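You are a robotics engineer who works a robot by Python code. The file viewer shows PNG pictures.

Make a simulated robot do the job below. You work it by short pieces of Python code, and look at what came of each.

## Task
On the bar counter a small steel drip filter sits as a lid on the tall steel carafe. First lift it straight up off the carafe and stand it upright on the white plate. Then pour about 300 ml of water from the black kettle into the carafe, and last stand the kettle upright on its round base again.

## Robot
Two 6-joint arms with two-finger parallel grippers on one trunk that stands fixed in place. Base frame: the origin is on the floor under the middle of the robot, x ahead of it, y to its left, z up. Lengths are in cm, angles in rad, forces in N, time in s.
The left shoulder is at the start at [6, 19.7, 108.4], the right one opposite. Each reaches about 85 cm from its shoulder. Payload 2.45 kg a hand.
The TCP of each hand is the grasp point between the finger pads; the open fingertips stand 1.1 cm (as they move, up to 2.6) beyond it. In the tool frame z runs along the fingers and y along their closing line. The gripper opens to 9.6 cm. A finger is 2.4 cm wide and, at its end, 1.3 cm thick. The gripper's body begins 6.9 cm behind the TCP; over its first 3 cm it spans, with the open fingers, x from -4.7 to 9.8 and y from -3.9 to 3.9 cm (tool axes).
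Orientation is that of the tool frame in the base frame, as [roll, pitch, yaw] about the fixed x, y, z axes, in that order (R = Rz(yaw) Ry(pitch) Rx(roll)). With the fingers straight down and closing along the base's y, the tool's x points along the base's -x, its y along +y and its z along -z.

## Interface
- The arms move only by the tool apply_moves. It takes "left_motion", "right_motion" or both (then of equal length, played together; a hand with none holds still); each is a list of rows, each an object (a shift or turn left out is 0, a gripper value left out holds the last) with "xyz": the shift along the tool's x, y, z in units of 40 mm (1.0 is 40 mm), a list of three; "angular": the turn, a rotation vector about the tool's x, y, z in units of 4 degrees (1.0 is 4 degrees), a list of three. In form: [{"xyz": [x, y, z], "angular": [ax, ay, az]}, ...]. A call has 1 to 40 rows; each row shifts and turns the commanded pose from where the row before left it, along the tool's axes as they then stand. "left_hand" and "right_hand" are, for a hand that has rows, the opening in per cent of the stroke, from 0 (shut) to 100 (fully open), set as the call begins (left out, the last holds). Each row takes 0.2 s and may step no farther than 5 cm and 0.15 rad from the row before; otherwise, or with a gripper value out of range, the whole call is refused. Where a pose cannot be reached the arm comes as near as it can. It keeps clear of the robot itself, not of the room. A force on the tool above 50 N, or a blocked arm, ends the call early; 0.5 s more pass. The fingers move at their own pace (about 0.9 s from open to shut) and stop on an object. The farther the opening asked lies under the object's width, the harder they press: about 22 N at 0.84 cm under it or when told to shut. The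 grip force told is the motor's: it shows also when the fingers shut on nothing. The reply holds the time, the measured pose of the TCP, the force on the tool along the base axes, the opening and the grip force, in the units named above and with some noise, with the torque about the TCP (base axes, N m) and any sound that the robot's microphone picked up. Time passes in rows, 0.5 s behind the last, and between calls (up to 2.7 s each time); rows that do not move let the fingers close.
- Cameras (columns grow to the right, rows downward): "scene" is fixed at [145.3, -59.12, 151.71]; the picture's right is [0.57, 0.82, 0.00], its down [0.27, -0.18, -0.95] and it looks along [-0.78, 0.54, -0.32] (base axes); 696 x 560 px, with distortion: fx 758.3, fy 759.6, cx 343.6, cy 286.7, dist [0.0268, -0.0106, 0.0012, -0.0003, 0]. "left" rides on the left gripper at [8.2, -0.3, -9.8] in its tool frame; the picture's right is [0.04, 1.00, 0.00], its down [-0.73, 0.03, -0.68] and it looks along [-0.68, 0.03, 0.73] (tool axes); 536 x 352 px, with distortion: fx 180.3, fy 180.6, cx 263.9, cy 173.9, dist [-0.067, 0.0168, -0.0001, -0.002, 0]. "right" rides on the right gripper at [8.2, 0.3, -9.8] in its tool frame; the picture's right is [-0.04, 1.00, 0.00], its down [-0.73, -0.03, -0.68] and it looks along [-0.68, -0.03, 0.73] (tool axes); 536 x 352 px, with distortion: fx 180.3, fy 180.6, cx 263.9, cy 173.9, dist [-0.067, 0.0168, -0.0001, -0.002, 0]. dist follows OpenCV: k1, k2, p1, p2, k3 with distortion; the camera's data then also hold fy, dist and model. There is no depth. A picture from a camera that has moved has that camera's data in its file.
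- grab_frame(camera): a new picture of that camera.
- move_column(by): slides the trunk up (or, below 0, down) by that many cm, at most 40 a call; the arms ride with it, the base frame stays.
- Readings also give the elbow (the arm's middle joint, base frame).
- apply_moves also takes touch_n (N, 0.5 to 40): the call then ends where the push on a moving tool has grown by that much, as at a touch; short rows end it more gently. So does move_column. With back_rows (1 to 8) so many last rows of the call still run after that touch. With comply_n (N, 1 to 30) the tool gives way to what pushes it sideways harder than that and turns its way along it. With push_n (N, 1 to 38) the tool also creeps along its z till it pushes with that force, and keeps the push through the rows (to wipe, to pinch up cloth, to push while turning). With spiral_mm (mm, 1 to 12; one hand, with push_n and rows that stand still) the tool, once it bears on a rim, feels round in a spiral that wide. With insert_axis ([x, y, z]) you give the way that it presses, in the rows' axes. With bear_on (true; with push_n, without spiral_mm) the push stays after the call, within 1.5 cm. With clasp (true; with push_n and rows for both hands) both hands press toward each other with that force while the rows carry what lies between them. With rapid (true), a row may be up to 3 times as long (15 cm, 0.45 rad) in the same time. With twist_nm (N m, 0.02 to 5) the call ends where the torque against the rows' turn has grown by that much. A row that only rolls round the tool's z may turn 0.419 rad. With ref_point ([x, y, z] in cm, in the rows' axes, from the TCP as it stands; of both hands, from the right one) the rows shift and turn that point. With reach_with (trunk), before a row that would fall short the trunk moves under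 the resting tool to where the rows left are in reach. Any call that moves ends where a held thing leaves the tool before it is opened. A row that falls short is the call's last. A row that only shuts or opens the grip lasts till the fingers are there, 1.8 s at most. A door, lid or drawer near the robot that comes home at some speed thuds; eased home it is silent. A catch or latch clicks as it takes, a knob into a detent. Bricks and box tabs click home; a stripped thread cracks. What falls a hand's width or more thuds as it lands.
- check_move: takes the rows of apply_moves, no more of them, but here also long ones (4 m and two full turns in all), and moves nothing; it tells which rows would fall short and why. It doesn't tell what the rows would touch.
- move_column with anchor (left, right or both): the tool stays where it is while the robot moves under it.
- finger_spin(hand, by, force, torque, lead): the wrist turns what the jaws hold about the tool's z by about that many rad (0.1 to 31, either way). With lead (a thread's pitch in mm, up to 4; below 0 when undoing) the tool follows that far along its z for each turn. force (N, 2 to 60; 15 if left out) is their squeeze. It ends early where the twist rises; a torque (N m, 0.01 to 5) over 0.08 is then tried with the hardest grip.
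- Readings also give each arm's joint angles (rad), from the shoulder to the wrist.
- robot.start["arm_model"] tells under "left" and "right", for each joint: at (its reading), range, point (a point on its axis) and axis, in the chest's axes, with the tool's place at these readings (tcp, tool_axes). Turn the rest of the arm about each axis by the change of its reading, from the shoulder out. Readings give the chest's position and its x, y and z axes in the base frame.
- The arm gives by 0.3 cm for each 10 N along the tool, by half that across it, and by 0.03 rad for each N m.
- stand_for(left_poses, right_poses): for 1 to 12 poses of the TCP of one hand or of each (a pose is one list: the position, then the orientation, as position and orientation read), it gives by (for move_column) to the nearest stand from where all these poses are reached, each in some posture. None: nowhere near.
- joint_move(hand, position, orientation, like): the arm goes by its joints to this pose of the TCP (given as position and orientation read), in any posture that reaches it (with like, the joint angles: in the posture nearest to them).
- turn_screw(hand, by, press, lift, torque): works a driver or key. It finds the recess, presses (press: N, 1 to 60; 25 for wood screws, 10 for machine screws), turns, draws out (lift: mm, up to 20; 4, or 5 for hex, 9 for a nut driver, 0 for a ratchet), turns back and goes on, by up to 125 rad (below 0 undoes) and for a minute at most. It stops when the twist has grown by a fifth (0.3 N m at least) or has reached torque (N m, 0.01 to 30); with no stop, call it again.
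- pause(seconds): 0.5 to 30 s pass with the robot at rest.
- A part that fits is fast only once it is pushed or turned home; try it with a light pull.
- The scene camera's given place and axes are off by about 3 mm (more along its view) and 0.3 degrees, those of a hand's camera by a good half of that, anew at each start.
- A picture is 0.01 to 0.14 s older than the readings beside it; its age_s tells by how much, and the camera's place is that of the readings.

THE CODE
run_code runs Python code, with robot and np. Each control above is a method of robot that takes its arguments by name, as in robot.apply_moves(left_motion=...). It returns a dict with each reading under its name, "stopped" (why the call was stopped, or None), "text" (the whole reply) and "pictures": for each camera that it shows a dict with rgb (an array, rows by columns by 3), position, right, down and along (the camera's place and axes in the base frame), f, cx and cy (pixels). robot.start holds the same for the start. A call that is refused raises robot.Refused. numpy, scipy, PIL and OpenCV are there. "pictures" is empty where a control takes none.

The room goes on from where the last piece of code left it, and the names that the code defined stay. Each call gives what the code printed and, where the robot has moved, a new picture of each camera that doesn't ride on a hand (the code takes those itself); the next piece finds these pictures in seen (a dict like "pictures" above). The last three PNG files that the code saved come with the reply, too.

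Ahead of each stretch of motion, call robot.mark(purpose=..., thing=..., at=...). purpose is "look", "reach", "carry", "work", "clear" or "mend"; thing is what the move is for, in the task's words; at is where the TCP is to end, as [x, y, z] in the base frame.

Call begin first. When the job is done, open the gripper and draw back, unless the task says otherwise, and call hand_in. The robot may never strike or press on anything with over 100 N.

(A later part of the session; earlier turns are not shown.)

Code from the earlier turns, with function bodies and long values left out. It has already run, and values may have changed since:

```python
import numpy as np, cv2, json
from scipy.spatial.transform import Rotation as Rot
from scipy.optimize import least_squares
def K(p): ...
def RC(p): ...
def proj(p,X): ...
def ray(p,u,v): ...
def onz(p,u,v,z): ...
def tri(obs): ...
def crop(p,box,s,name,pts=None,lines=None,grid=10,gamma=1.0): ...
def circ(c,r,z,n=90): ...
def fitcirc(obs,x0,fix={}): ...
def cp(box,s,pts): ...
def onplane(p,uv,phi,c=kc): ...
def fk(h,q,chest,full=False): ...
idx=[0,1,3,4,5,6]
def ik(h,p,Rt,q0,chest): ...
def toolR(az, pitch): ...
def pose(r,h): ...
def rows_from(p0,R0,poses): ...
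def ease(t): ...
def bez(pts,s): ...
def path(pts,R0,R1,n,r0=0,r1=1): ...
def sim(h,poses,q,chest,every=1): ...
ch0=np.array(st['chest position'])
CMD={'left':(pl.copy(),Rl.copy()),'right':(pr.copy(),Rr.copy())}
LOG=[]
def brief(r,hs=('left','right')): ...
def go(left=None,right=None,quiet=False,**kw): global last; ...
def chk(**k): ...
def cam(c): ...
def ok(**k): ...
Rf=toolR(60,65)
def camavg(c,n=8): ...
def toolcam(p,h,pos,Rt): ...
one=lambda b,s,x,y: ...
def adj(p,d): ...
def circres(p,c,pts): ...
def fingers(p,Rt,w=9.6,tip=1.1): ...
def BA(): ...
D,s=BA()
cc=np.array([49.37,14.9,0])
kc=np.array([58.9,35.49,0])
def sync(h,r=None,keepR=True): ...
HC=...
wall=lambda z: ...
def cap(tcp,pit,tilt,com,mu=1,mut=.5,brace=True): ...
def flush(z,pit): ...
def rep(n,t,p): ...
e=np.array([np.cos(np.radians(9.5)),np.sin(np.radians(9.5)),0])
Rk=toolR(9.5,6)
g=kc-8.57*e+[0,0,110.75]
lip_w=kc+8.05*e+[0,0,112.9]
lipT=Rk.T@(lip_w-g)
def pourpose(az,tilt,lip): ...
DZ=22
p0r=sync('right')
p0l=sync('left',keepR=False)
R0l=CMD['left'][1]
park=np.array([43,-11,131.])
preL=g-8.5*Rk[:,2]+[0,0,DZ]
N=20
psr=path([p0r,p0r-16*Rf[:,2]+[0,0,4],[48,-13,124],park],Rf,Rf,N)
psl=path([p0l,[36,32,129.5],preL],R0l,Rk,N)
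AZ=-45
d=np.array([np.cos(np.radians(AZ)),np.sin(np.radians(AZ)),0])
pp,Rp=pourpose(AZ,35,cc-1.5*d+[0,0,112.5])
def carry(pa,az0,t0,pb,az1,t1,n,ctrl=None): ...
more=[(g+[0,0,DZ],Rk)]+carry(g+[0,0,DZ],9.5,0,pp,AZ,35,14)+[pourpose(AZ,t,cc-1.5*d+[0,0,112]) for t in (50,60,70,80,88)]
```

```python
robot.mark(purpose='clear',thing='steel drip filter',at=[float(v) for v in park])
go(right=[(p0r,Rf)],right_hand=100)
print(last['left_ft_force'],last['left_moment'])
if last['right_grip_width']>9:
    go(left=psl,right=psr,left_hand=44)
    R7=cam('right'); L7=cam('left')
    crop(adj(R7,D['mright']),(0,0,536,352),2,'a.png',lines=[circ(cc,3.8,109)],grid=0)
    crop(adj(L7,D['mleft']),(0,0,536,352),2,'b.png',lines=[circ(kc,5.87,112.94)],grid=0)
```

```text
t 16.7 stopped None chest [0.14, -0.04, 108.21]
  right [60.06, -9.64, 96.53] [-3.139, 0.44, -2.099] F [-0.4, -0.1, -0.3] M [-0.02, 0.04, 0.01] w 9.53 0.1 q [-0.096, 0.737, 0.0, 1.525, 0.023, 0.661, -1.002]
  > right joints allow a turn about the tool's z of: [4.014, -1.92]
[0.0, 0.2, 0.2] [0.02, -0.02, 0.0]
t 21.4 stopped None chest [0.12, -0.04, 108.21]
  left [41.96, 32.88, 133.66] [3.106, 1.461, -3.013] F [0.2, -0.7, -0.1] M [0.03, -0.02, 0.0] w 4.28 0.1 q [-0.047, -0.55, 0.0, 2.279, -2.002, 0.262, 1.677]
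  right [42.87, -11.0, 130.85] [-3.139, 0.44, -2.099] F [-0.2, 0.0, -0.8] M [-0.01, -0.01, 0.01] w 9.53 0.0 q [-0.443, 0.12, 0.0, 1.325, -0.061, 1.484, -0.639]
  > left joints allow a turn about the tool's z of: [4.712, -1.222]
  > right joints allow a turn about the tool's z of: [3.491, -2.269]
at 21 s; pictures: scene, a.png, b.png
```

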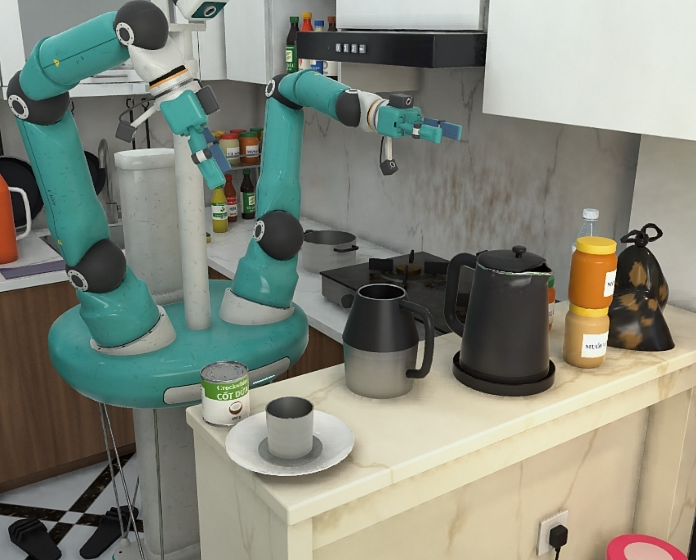

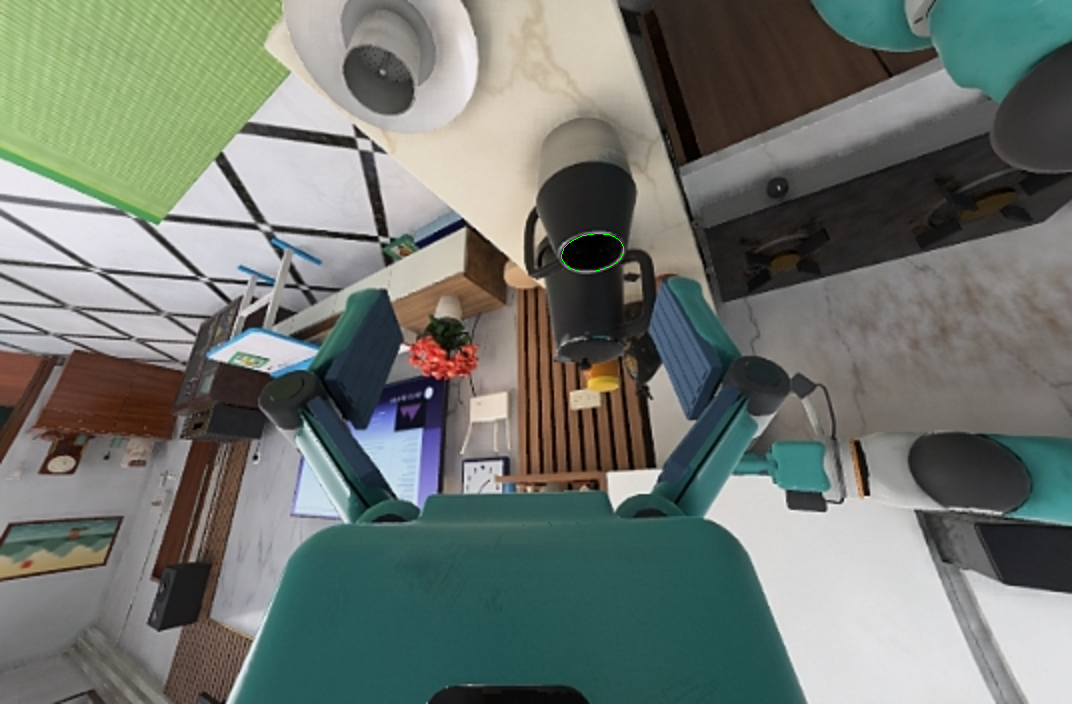

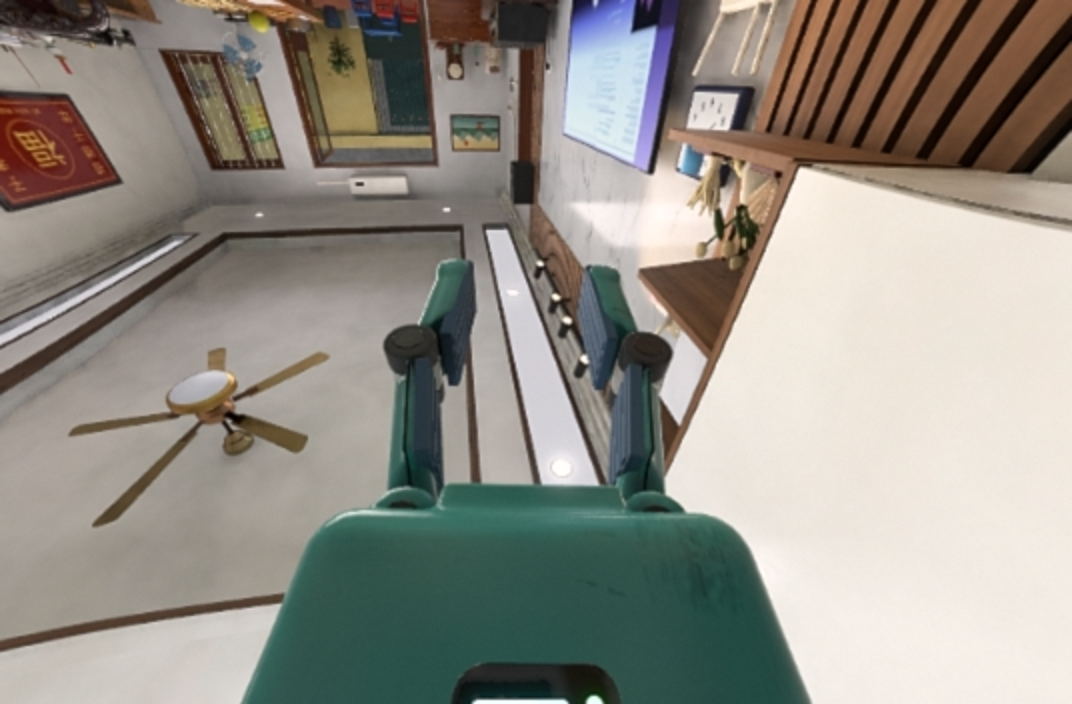

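```python
robot.mark(purpose='reach',thing='black kettle',at=[float(v) for v in g])
last=robot.move_column(by=-DZ); LOG.append(last); brief(last)
L8=cam('left'); R8=cam('right'); S8=cam('scene')
def hline(c=kc,ee=e,off=0): 
    n=np.array([-ee[1],ee[0],0]); return np.array([c+ee*r+n*off+[0,0,z] for r,z in HC])
pm,Rm=pose(last,'left')
crop(adj(L8,D['mleft']),(160,0,370,220),5,'a.png',lines=[hline(),hline(off=1.12),hline(off=-1.12),circ(kc,5.87,112.94)]+fingers(pm,Rm,4.28,2.45),gamma=.6)
crop(adj(R8,D['mright']),(250,130,430,260),6,'b.png',lines=[hline(),circ(kc,5.87,112.94),circ(cc,4.25,109)]+fingers(pm,Rm,4.28,2.45),gamma=.6)
crop(adj(S8,D['mscene']),(340,210,560,350),6,'c.png',lines=[hline(),circ(kc,5.87,112.94)]+fingers(pm,Rm,4.28,2.45),gamma=.6)
```

```text
t 24.5 stopped None chest [0.03, -0.04, 86.28]
  left [41.94, 32.63, 111.88] [3.107, 1.463, -3.014] F [0.9, 0.2, -0.2] M [0.0, 0.05, -0.05] w 4.28 0.1 q [-0.054, -0.55, 0.0, 2.279, -1.99, 0.267, 1.665]
  right [42.81, -10.89, 108.93] [-3.139, 0.44, -2.099] F [0.8, -0.4, -0.3] M [0.04, -0.03, 0.0] w 9.53 0.0 q [-0.445, 0.124, 0.0, 1.318, -0.061, 1.489, -0.639]
at 25 s; pictures: scene, a.png, b.png, c.png
```

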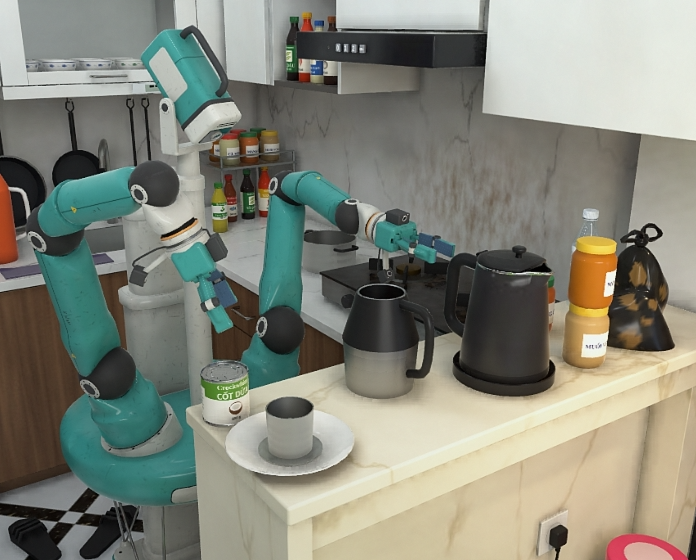

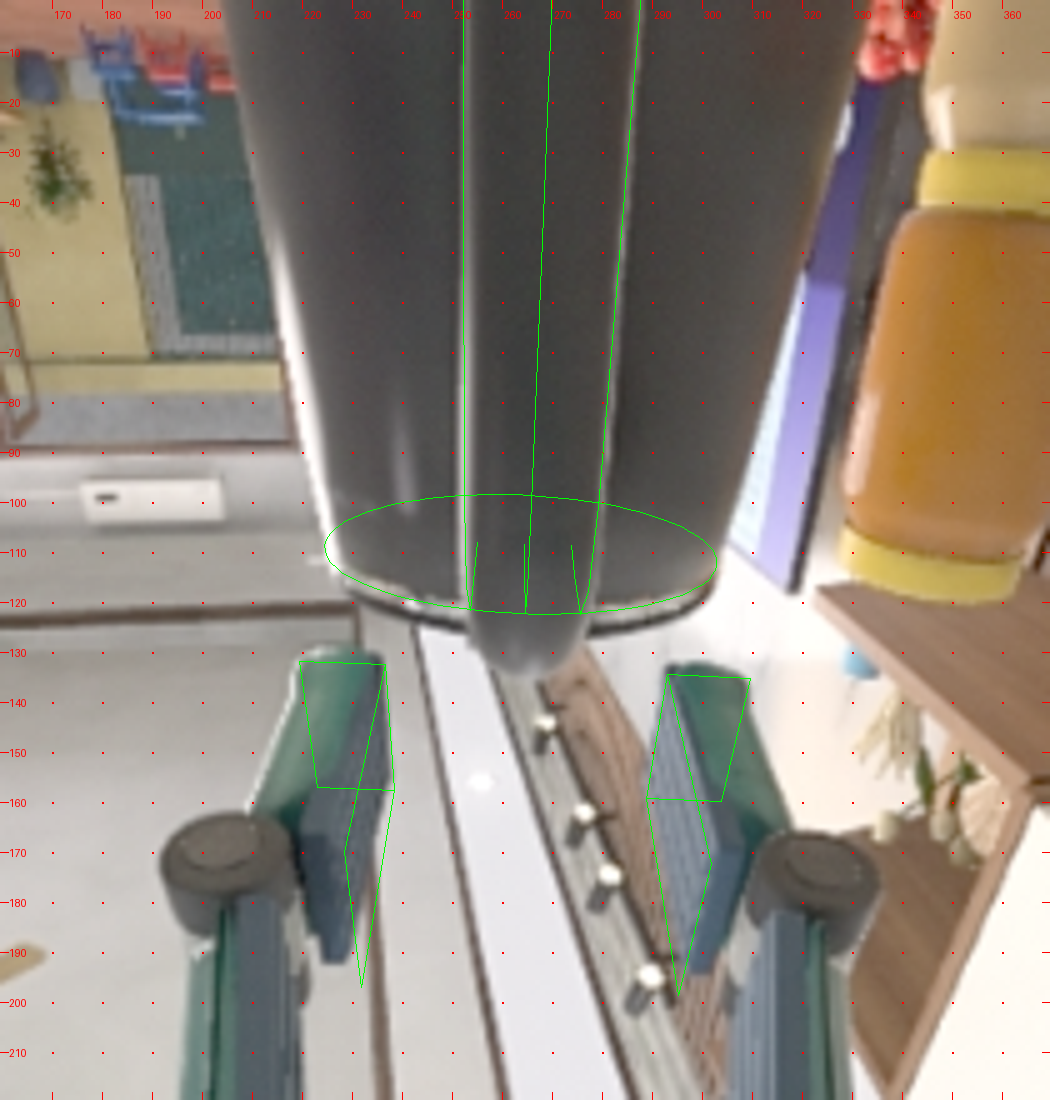

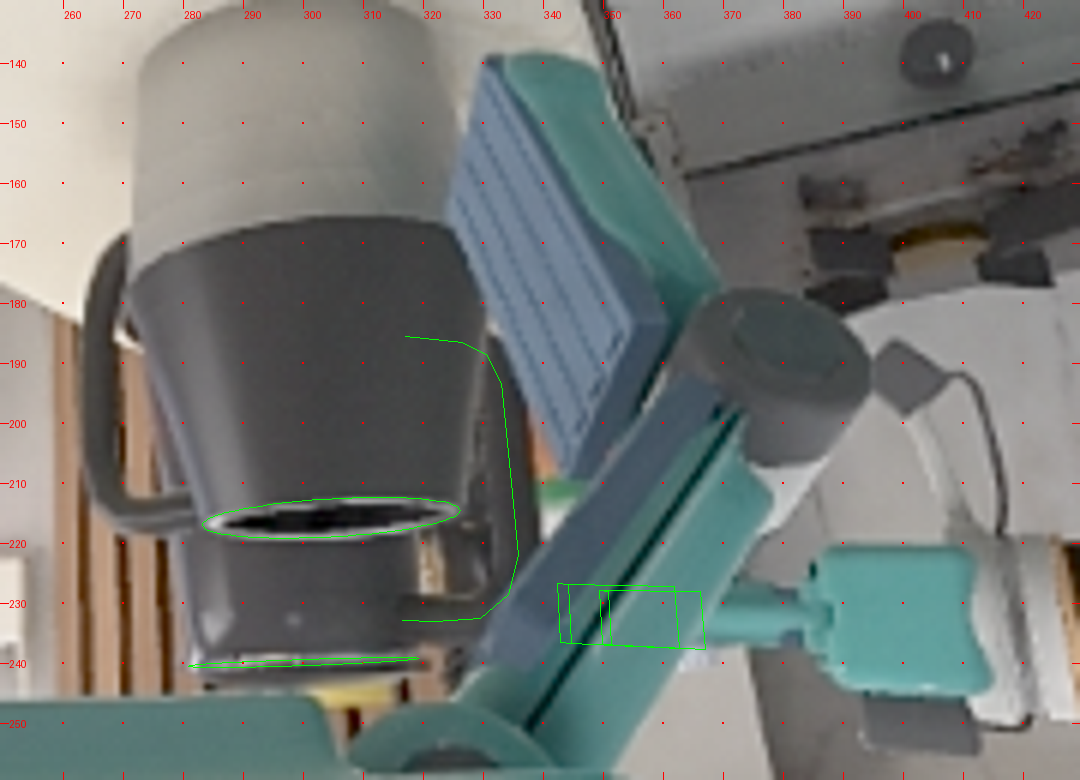

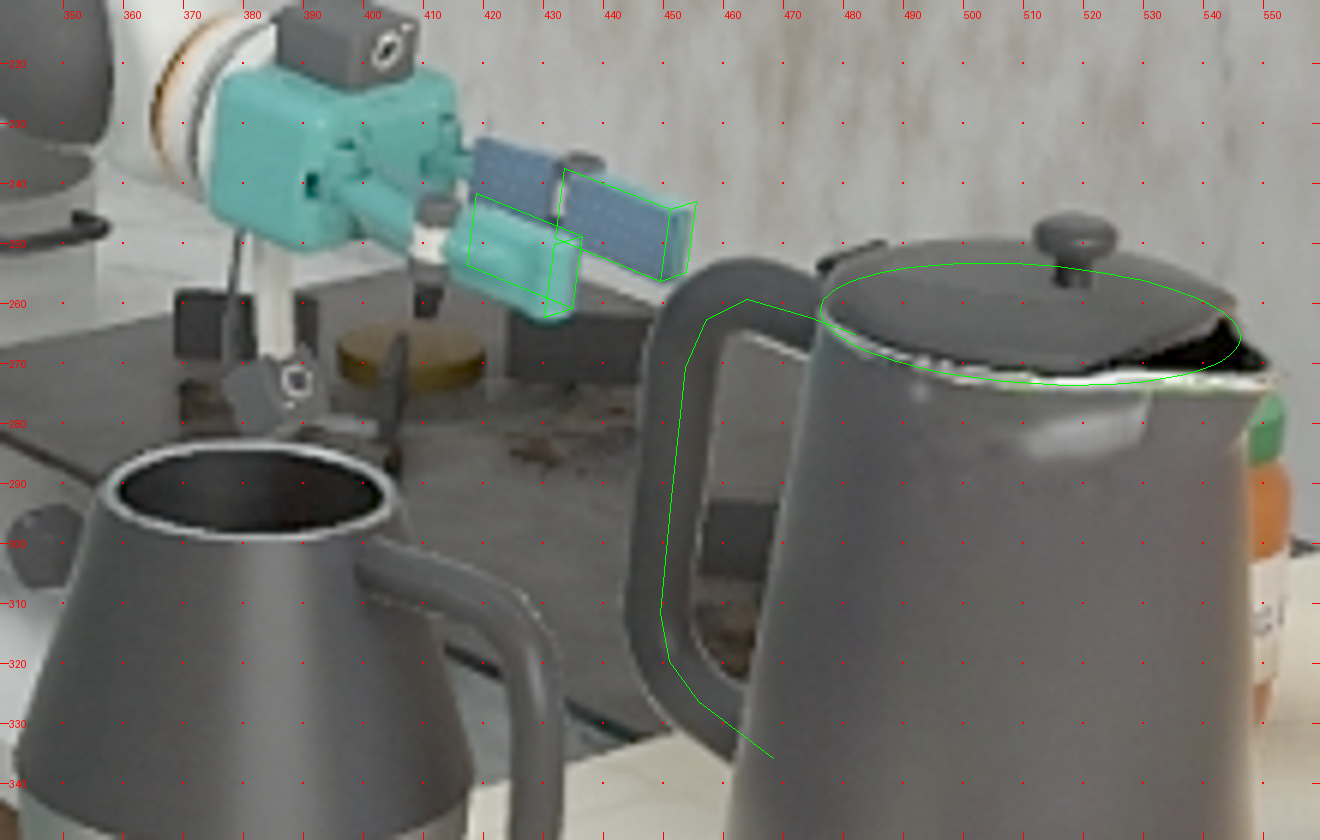

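```python
p0=sync('left'); ch=np.array(last['chest position']); print(fk('left',last['left_joint angles'],ch)[0])
p0=np.array([41.93,32.68,111.8]); CMD['left']=(p0,Rk)
g=kc-8.65*e+[0,0,110.7]
dv=g-p0; Ld=np.linalg.norm(dv); u=dv/Ld
ss=list(np.linspace(0,Ld-.9,17)[1:])+list(Ld-.9+np.cumsum([.25,.18]+[.1]*10))
ps=[(p0+u*s_,Rk) for s_ in ss]
if ok(left=ps):
    robot.mark(purpose='reach',thing='black kettle',at=[float(v) for v in g])
    go(left=ps,touch_n=2)
    pm,Rm=pose(last,'left'); print('radial',(pm-kc)@e,'lat',(pm-kc)@Rk[:,1],'z',pm[2])
    L9=cam('left'); R9=cam('right'); S9=cam('scene')
    crop(adj(L9,D['mleft']),(140,0,390,250),4,'a.png',lines=[hline(),hline(off=1.12),hline(off=-1.12),circ(kc,5.87,112.94)],gamma=.6)
    crop(adj(R9,D['mright']),(270,190,400,255),8,'b.png',lines=[hline(),circ(kc,5.87,112.94)]+fingers(pm,Rm,4.28,2.55),gamma=.6)
    crop(adj(S9,D['mscene']),(400,215,570,400),6,'c.png',lines=[hline(),circ(kc,5.87,112.94)]+fingers(pm,Rm,4.28,2.55),gamma=.6)
```

```text
[ 41.96  32.61 111.95]
every row is in reach
t 30.4 stopped None chest [0.04, -0.04, 86.28]
  left [50.78, 34.31, 110.68] [3.099, 1.462, -3.017] F [0.0, -1.3, -0.1] M [-0.01, -0.02, 0.02] w 4.28 0.0 q [0.047, -0.267, 0.0, 2.112, -2.573, 0.269, 2.246]
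  > left joints allow a turn about the tool's z of: [5.236, -0.698]
radial -8.203395259397917 lat 0.17636954977476932 z 110.68
at 30 s; pictures: scene, a.png, b.png, c.png
```

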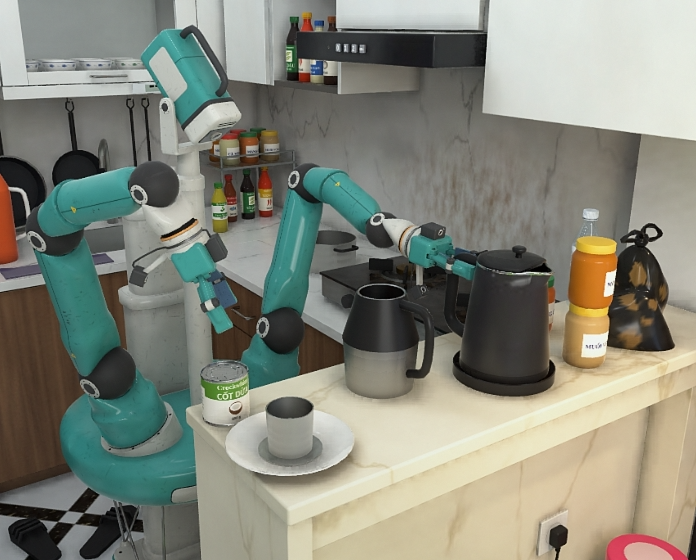

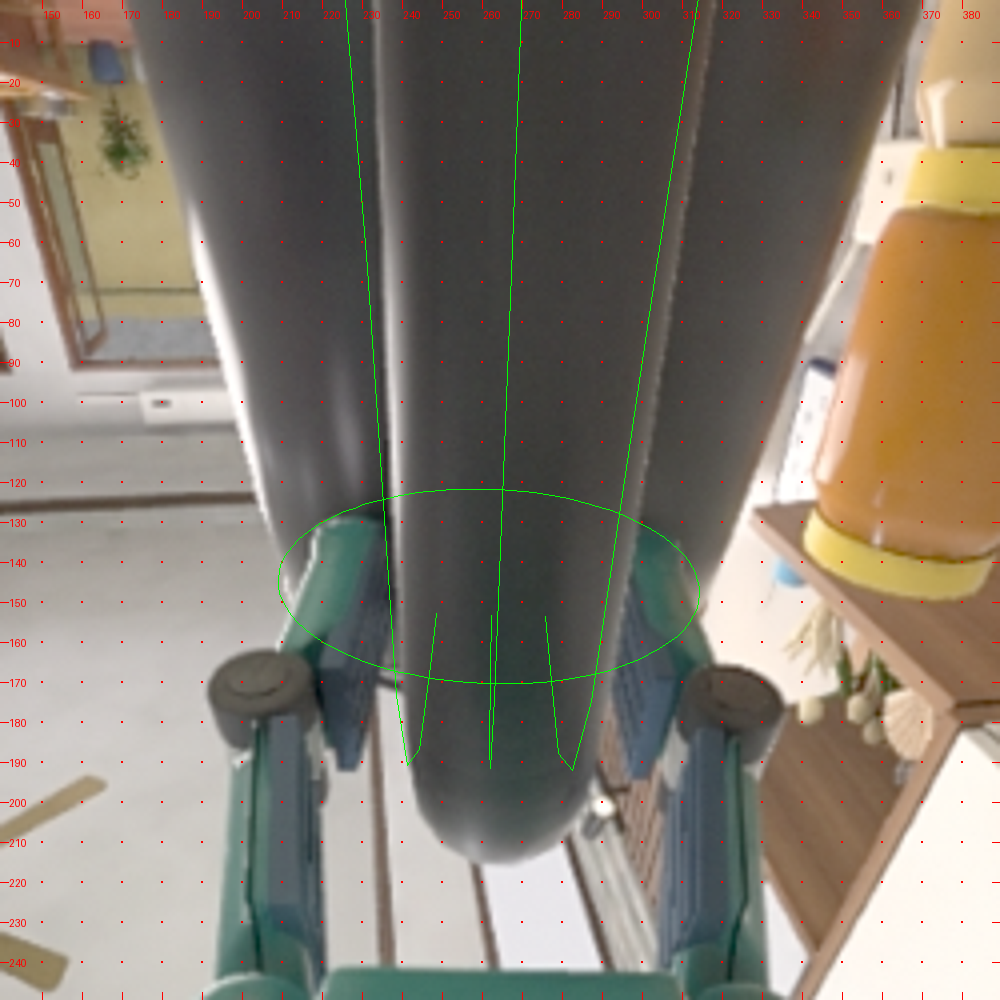

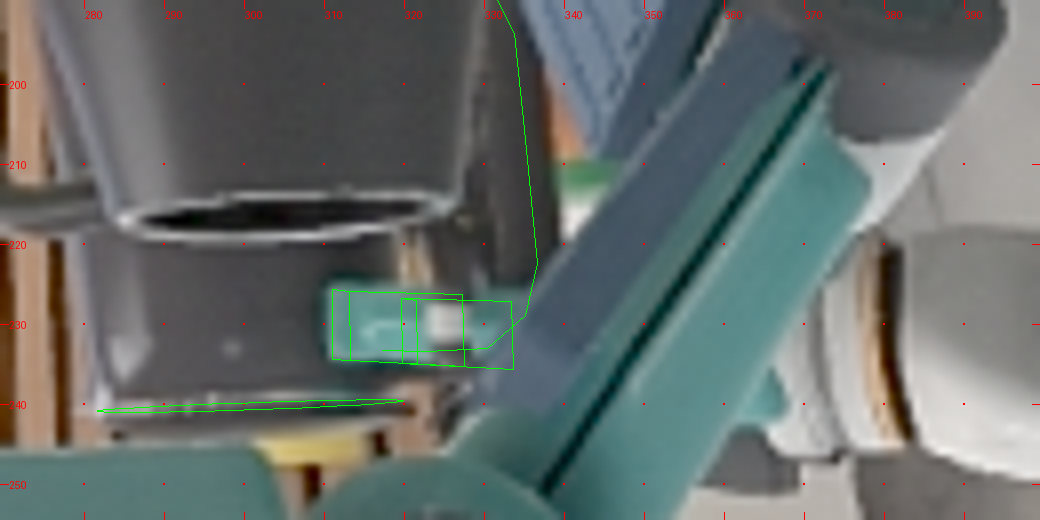

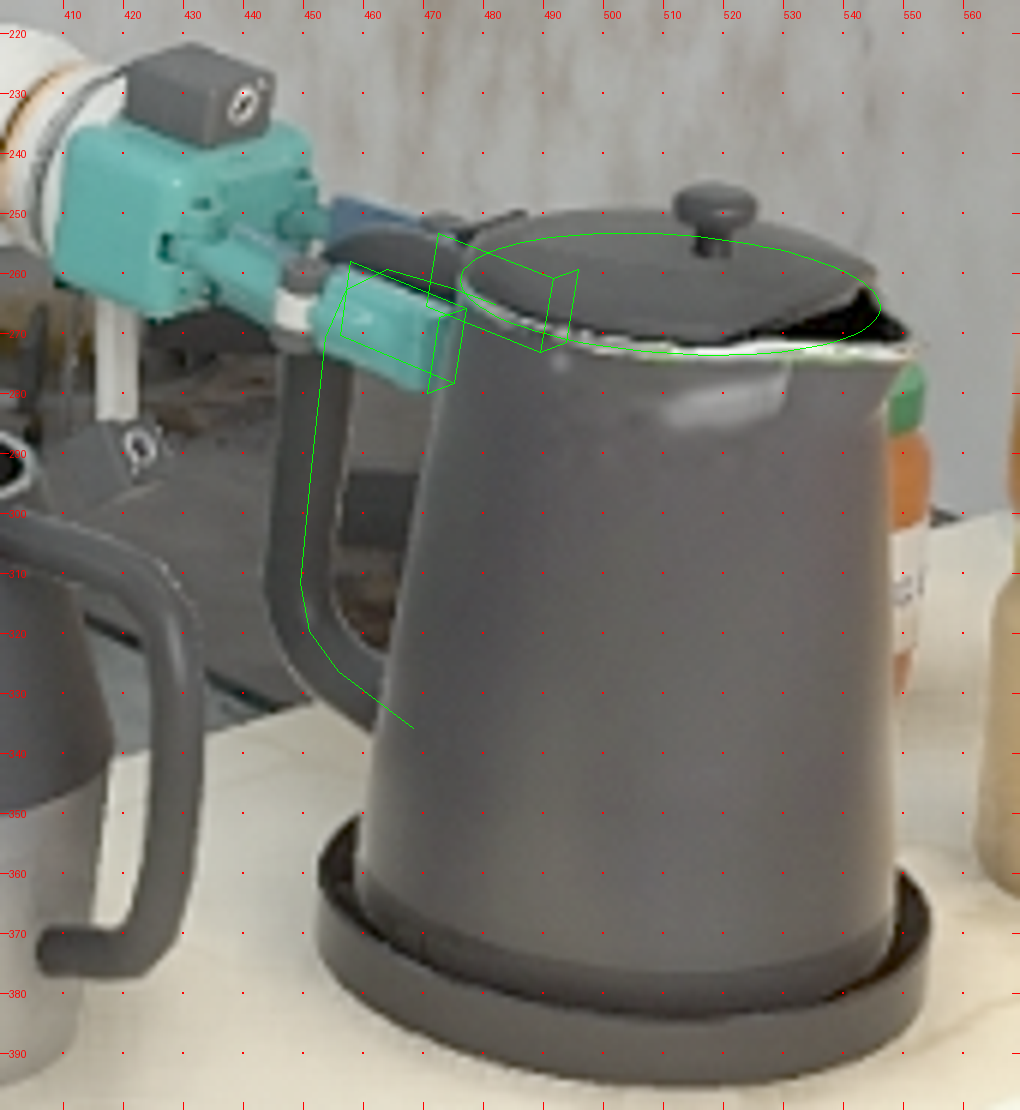

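```python
robot.mark(purpose='reach',thing='black kettle',at=[50.8,34.3,110.7])
go(left=[CMD['left']]*3,left_hand=0)
pm,Rm=pose(last,'left'); print('radial',(pm-kc)@e,'lat',(pm-kc)@Rk[:,1],'z',pm[2]); gpose=(pm,Rm); gread=last
L10=cam('left'); R10=cam('right'); S10=cam('scene')
crop(adj(L10,D['mleft']),(140,0,390,250),4,'a.png',lines=[hline(),circ(kc,5.87,112.94)],gamma=.6)
crop(adj(S10,D['mscene']),(400,215,570,400),6,'c.png',lines=[hline(),circ(kc,5.87,112.94)],gamma=.6)
```

```text
t 31.6 stopped None chest [0.02, -0.04, 86.28]
  left [50.77, 34.3, 110.68] [-3.137, 1.466, -2.972] F [-3.0, 0.1, 0.3] M [-0.02, 0.04, 0.0] w 2.42 21.7 q [0.047, -0.265, 0.0, 2.115, -2.599, 0.276, 2.276]
  > left joints allow a turn about the tool's z of: [5.236, -0.698]
radial -8.214908591471895 lat 0.16815716981799844 z 110.68
at 32 s; pictures: scene, a.png, c.png
```

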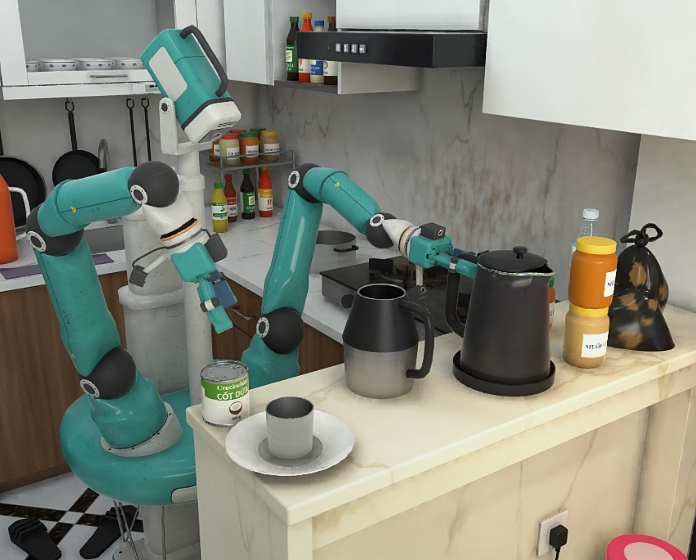

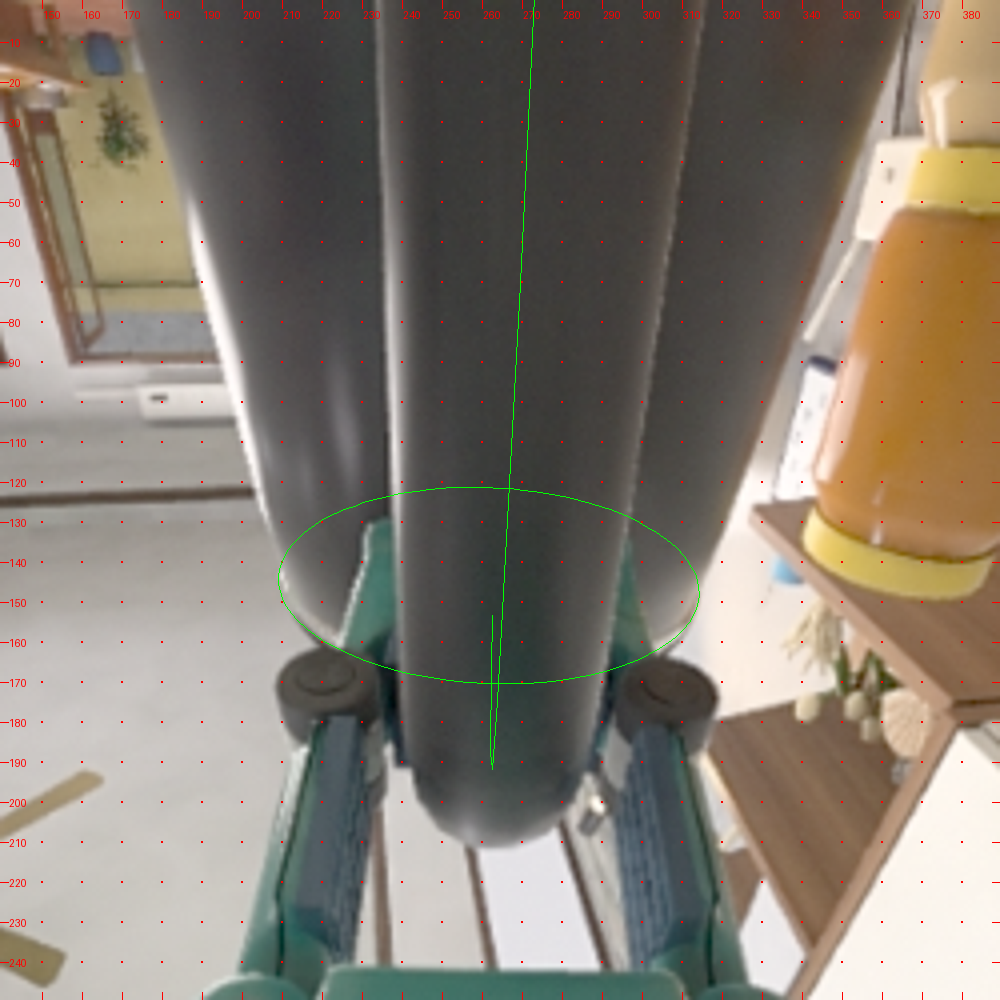

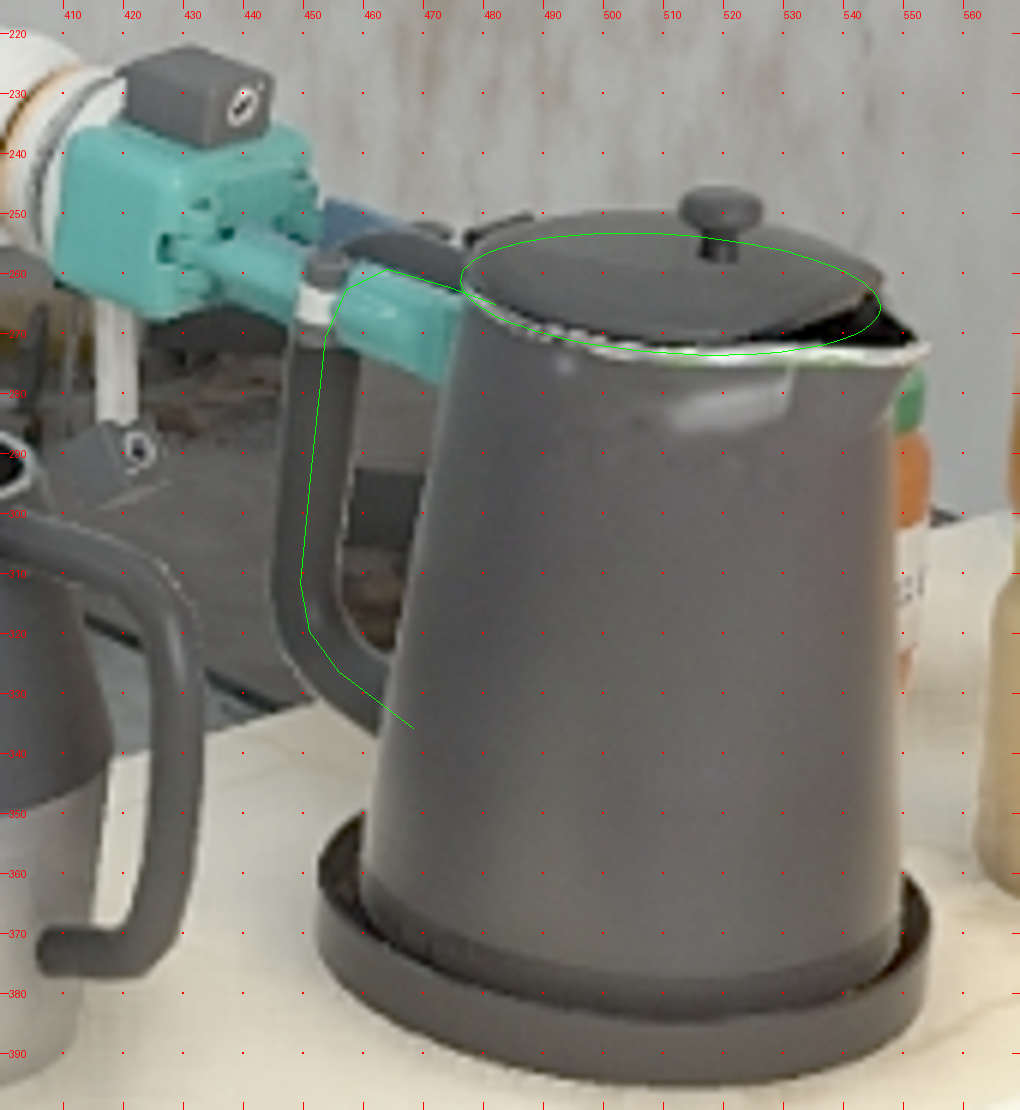

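```python
p0=np.array([50.77,34.3,110.68]); G0=p0.copy(); CMD['left']=(p0,Rk)
zs=[.1,.25,.45,.7,1.0,1.4,1.8,2.1,2.2,2.2,2.2,2.2]
pts=[5.6,5.1,4.6,4.2,4,4,4,4,4,4,4,4]
ps=[(p0+[0,0,z],toolR(9.5,pt_)) for z,pt_ in zip(zs,pts)]
if ok(left=ps):
    robot.mark(purpose='carry',thing='black kettle',at=[50.8,34.3,134.9])
    go(left=ps)
    pm,Rm=pose(last,'left'); print('pitch',np.degrees(np.arcsin(-Rm[2,2])))
    L11=cam('left'); R11=cam('right'); S11=cam('scene')
    kc2=kc+.2*e+.1*Rk[:,1]
    KM=[hline(kc2),circ(kc2,5.87,112.94),circ(kc2,7.95,94.2),np.array([kc2+1.2*e+[0,0,115.6],kc2+8.05*e+[0,0,112.9]])]
    KT=[(X-G0)@Rk for X in KM]
    def kmodel(p,Rt,sag=0):
        Rs=Rot.from_rotvec([0,np.radians(sag),0]).as_matrix(); c=np.array([0,0,1.5]); return [((X-c)@Rs.T+c)@Rt.T+p for X in KT]
    crop(adj(L11,D['mleft']),(140,0,390,250),4,'a.png',lines=kmodel(pm,Rm)[:2],gamma=.6)
    crop(adj(S11,D['mscene']),(400,200,570,400),6,'c.png',lines=kmodel(pm,Rm),gamma=.6)
```

```text
every row is in reach
t 35.1 stopped None chest [0.17, 0.02, 86.27]
  left [50.78, 34.26, 112.68] [-3.108, 1.497, -2.944] F [0.2, -0.3, -12.1] M [-0.13, 0.68, -0.04] w 2.42 21.5 q [0.021, -0.272, 0.0, 2.073, -2.501, 0.271, 2.176]
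  > left joints allow a turn about the tool's z of: [5.236, -0.873]
pitch 4.22582825617312
at 35 s; pictures: scene, a.png, c.png
```

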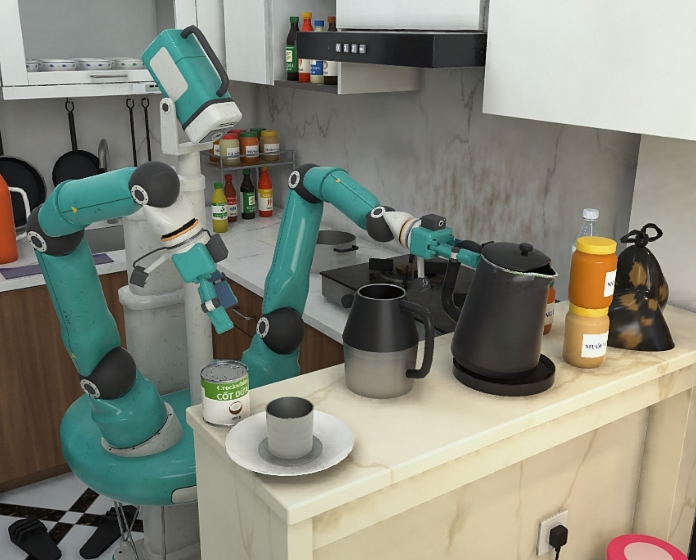

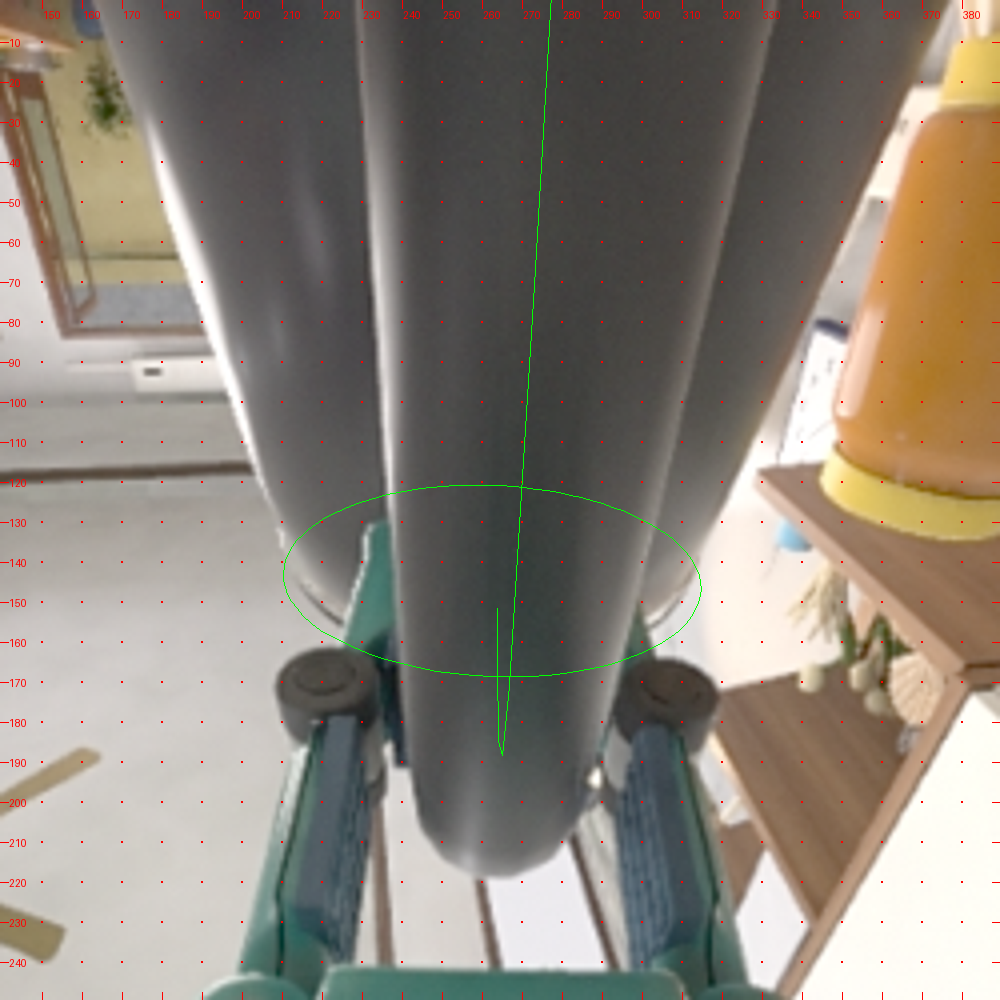

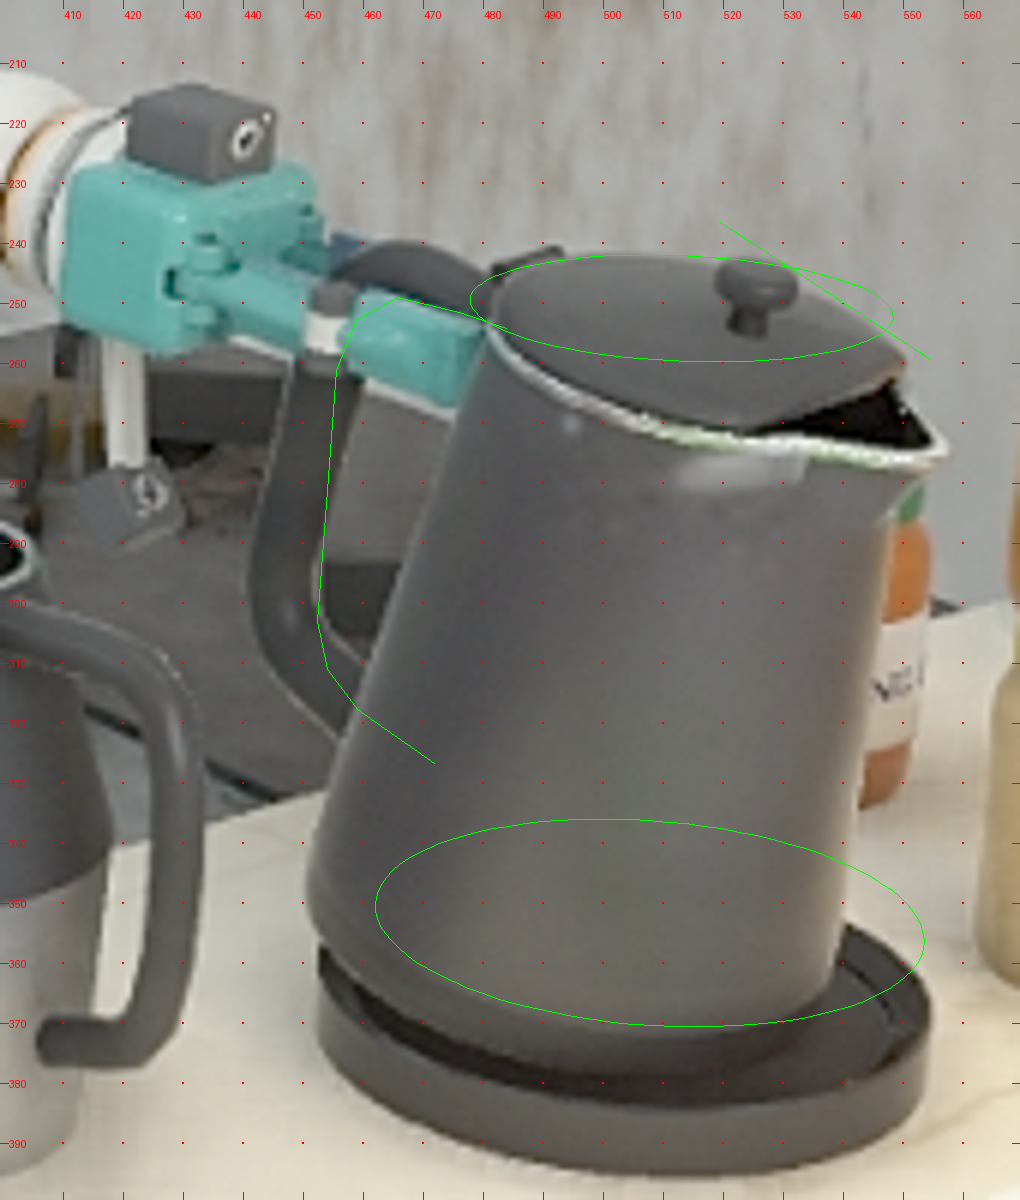

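```python
def kworld(X,th,dr,dz,c=kc2):
    # rotate kettle points about the rest point (radial -6.1, z 109.4), tipping forward by th deg, then shift
    piv=c-6.1*e+[0,0,109.4]; Rs=Rot.from_rotvec(Rk[:,1]*np.radians(th)).as_matrix()
    return (np.atleast_2d(X)-piv)@Rs.T+piv+dr*e+[0,0,dz]
Sa=adj(S11,D['mscene']); n_=Rk[:,1]
def lift3(uv,off=0):
    r_,z_=onplane(Sa,[uv],np.radians(9.5),kc2+off*n_)[0]; return kc2+off*n_+r_*e+[0,0,z_]
f10=cp((400,215),6,[(721,209),(720,257),(929,350),(500,224)]); f11=cp((400,200),6,[(757,283),(747,330),(946,453),(527,256)])
X=np.array([lift3(u) for u in f10]); print((X-kc2)@e,X[:,2]); Y=np.array([lift3(u) for u in f11]); print((Y-kc2)@e,Y[:,2])
s=least_squares(lambda x:(proj(Sa,kworld(X,*x))-f11).ravel(),[9,0,2]); print(s.x,s.fun)
th,dr,dz=s.x
mod=[kworld(x,*s.x) for x in KM]
crop(Sa,(400,200,570,400),6,'c.png',lines=mod+[circ(kc,8.94,94.23)]+fingers(pm,Rm,2.42,2.6),gamma=.45)
crop(adj(R11,D['mright']),(270,180,420,260),8,'b.png',lines=mod[:2]+fingers(pm,Rm,2.42,2.6),gamma=.5)
crop(adj(L11,D['mleft']),(140,0,390,250),4,'a.png',lines=mod[:2]+[kworld(hline(kc2,off=o),*s.x) for o in(-1.12,1.12)],gamma=.5)
print('front bottom',kworld(kc2+8*e+[0,0,93.3],*s.x))
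for r_,z_ in [(-6.1,109.4),(-6.1,111.3),(-8,111.3),(-10,111.3)]:
    a=kc2+r_*e+[0,0,z_]; print(Rk.T@(a-G0),Rm.T@(kworld(a,*s.x)[0]-pm))
```

```text
[ 1.25  1.35  8.16 -6.2 ] [115.69 114.3  113.15 113.64]
[ 2.36  2.17  8.71 -5.39] [116.39 114.98 112.91 115.58]
[8.85 0.16 1.93] [-0.3  -0.26  0.09 -0.3   0.12  0.36  0.08  0.2 ]
front bottom [[64.52 36.53 93.26]]
[ 1.03 -0.07  2.44] [ 1.16 -0.02  2.56]
[-0.86 -0.07  2.24] [-0.73 -0.02  2.72]
[-0.66 -0.07  0.35] [-0.89 -0.03  0.82]
[-0.45 -0.07 -1.64] [-1.05 -0.03 -1.17]
at 35 s; pictures: c.png, b.png, a.png
```

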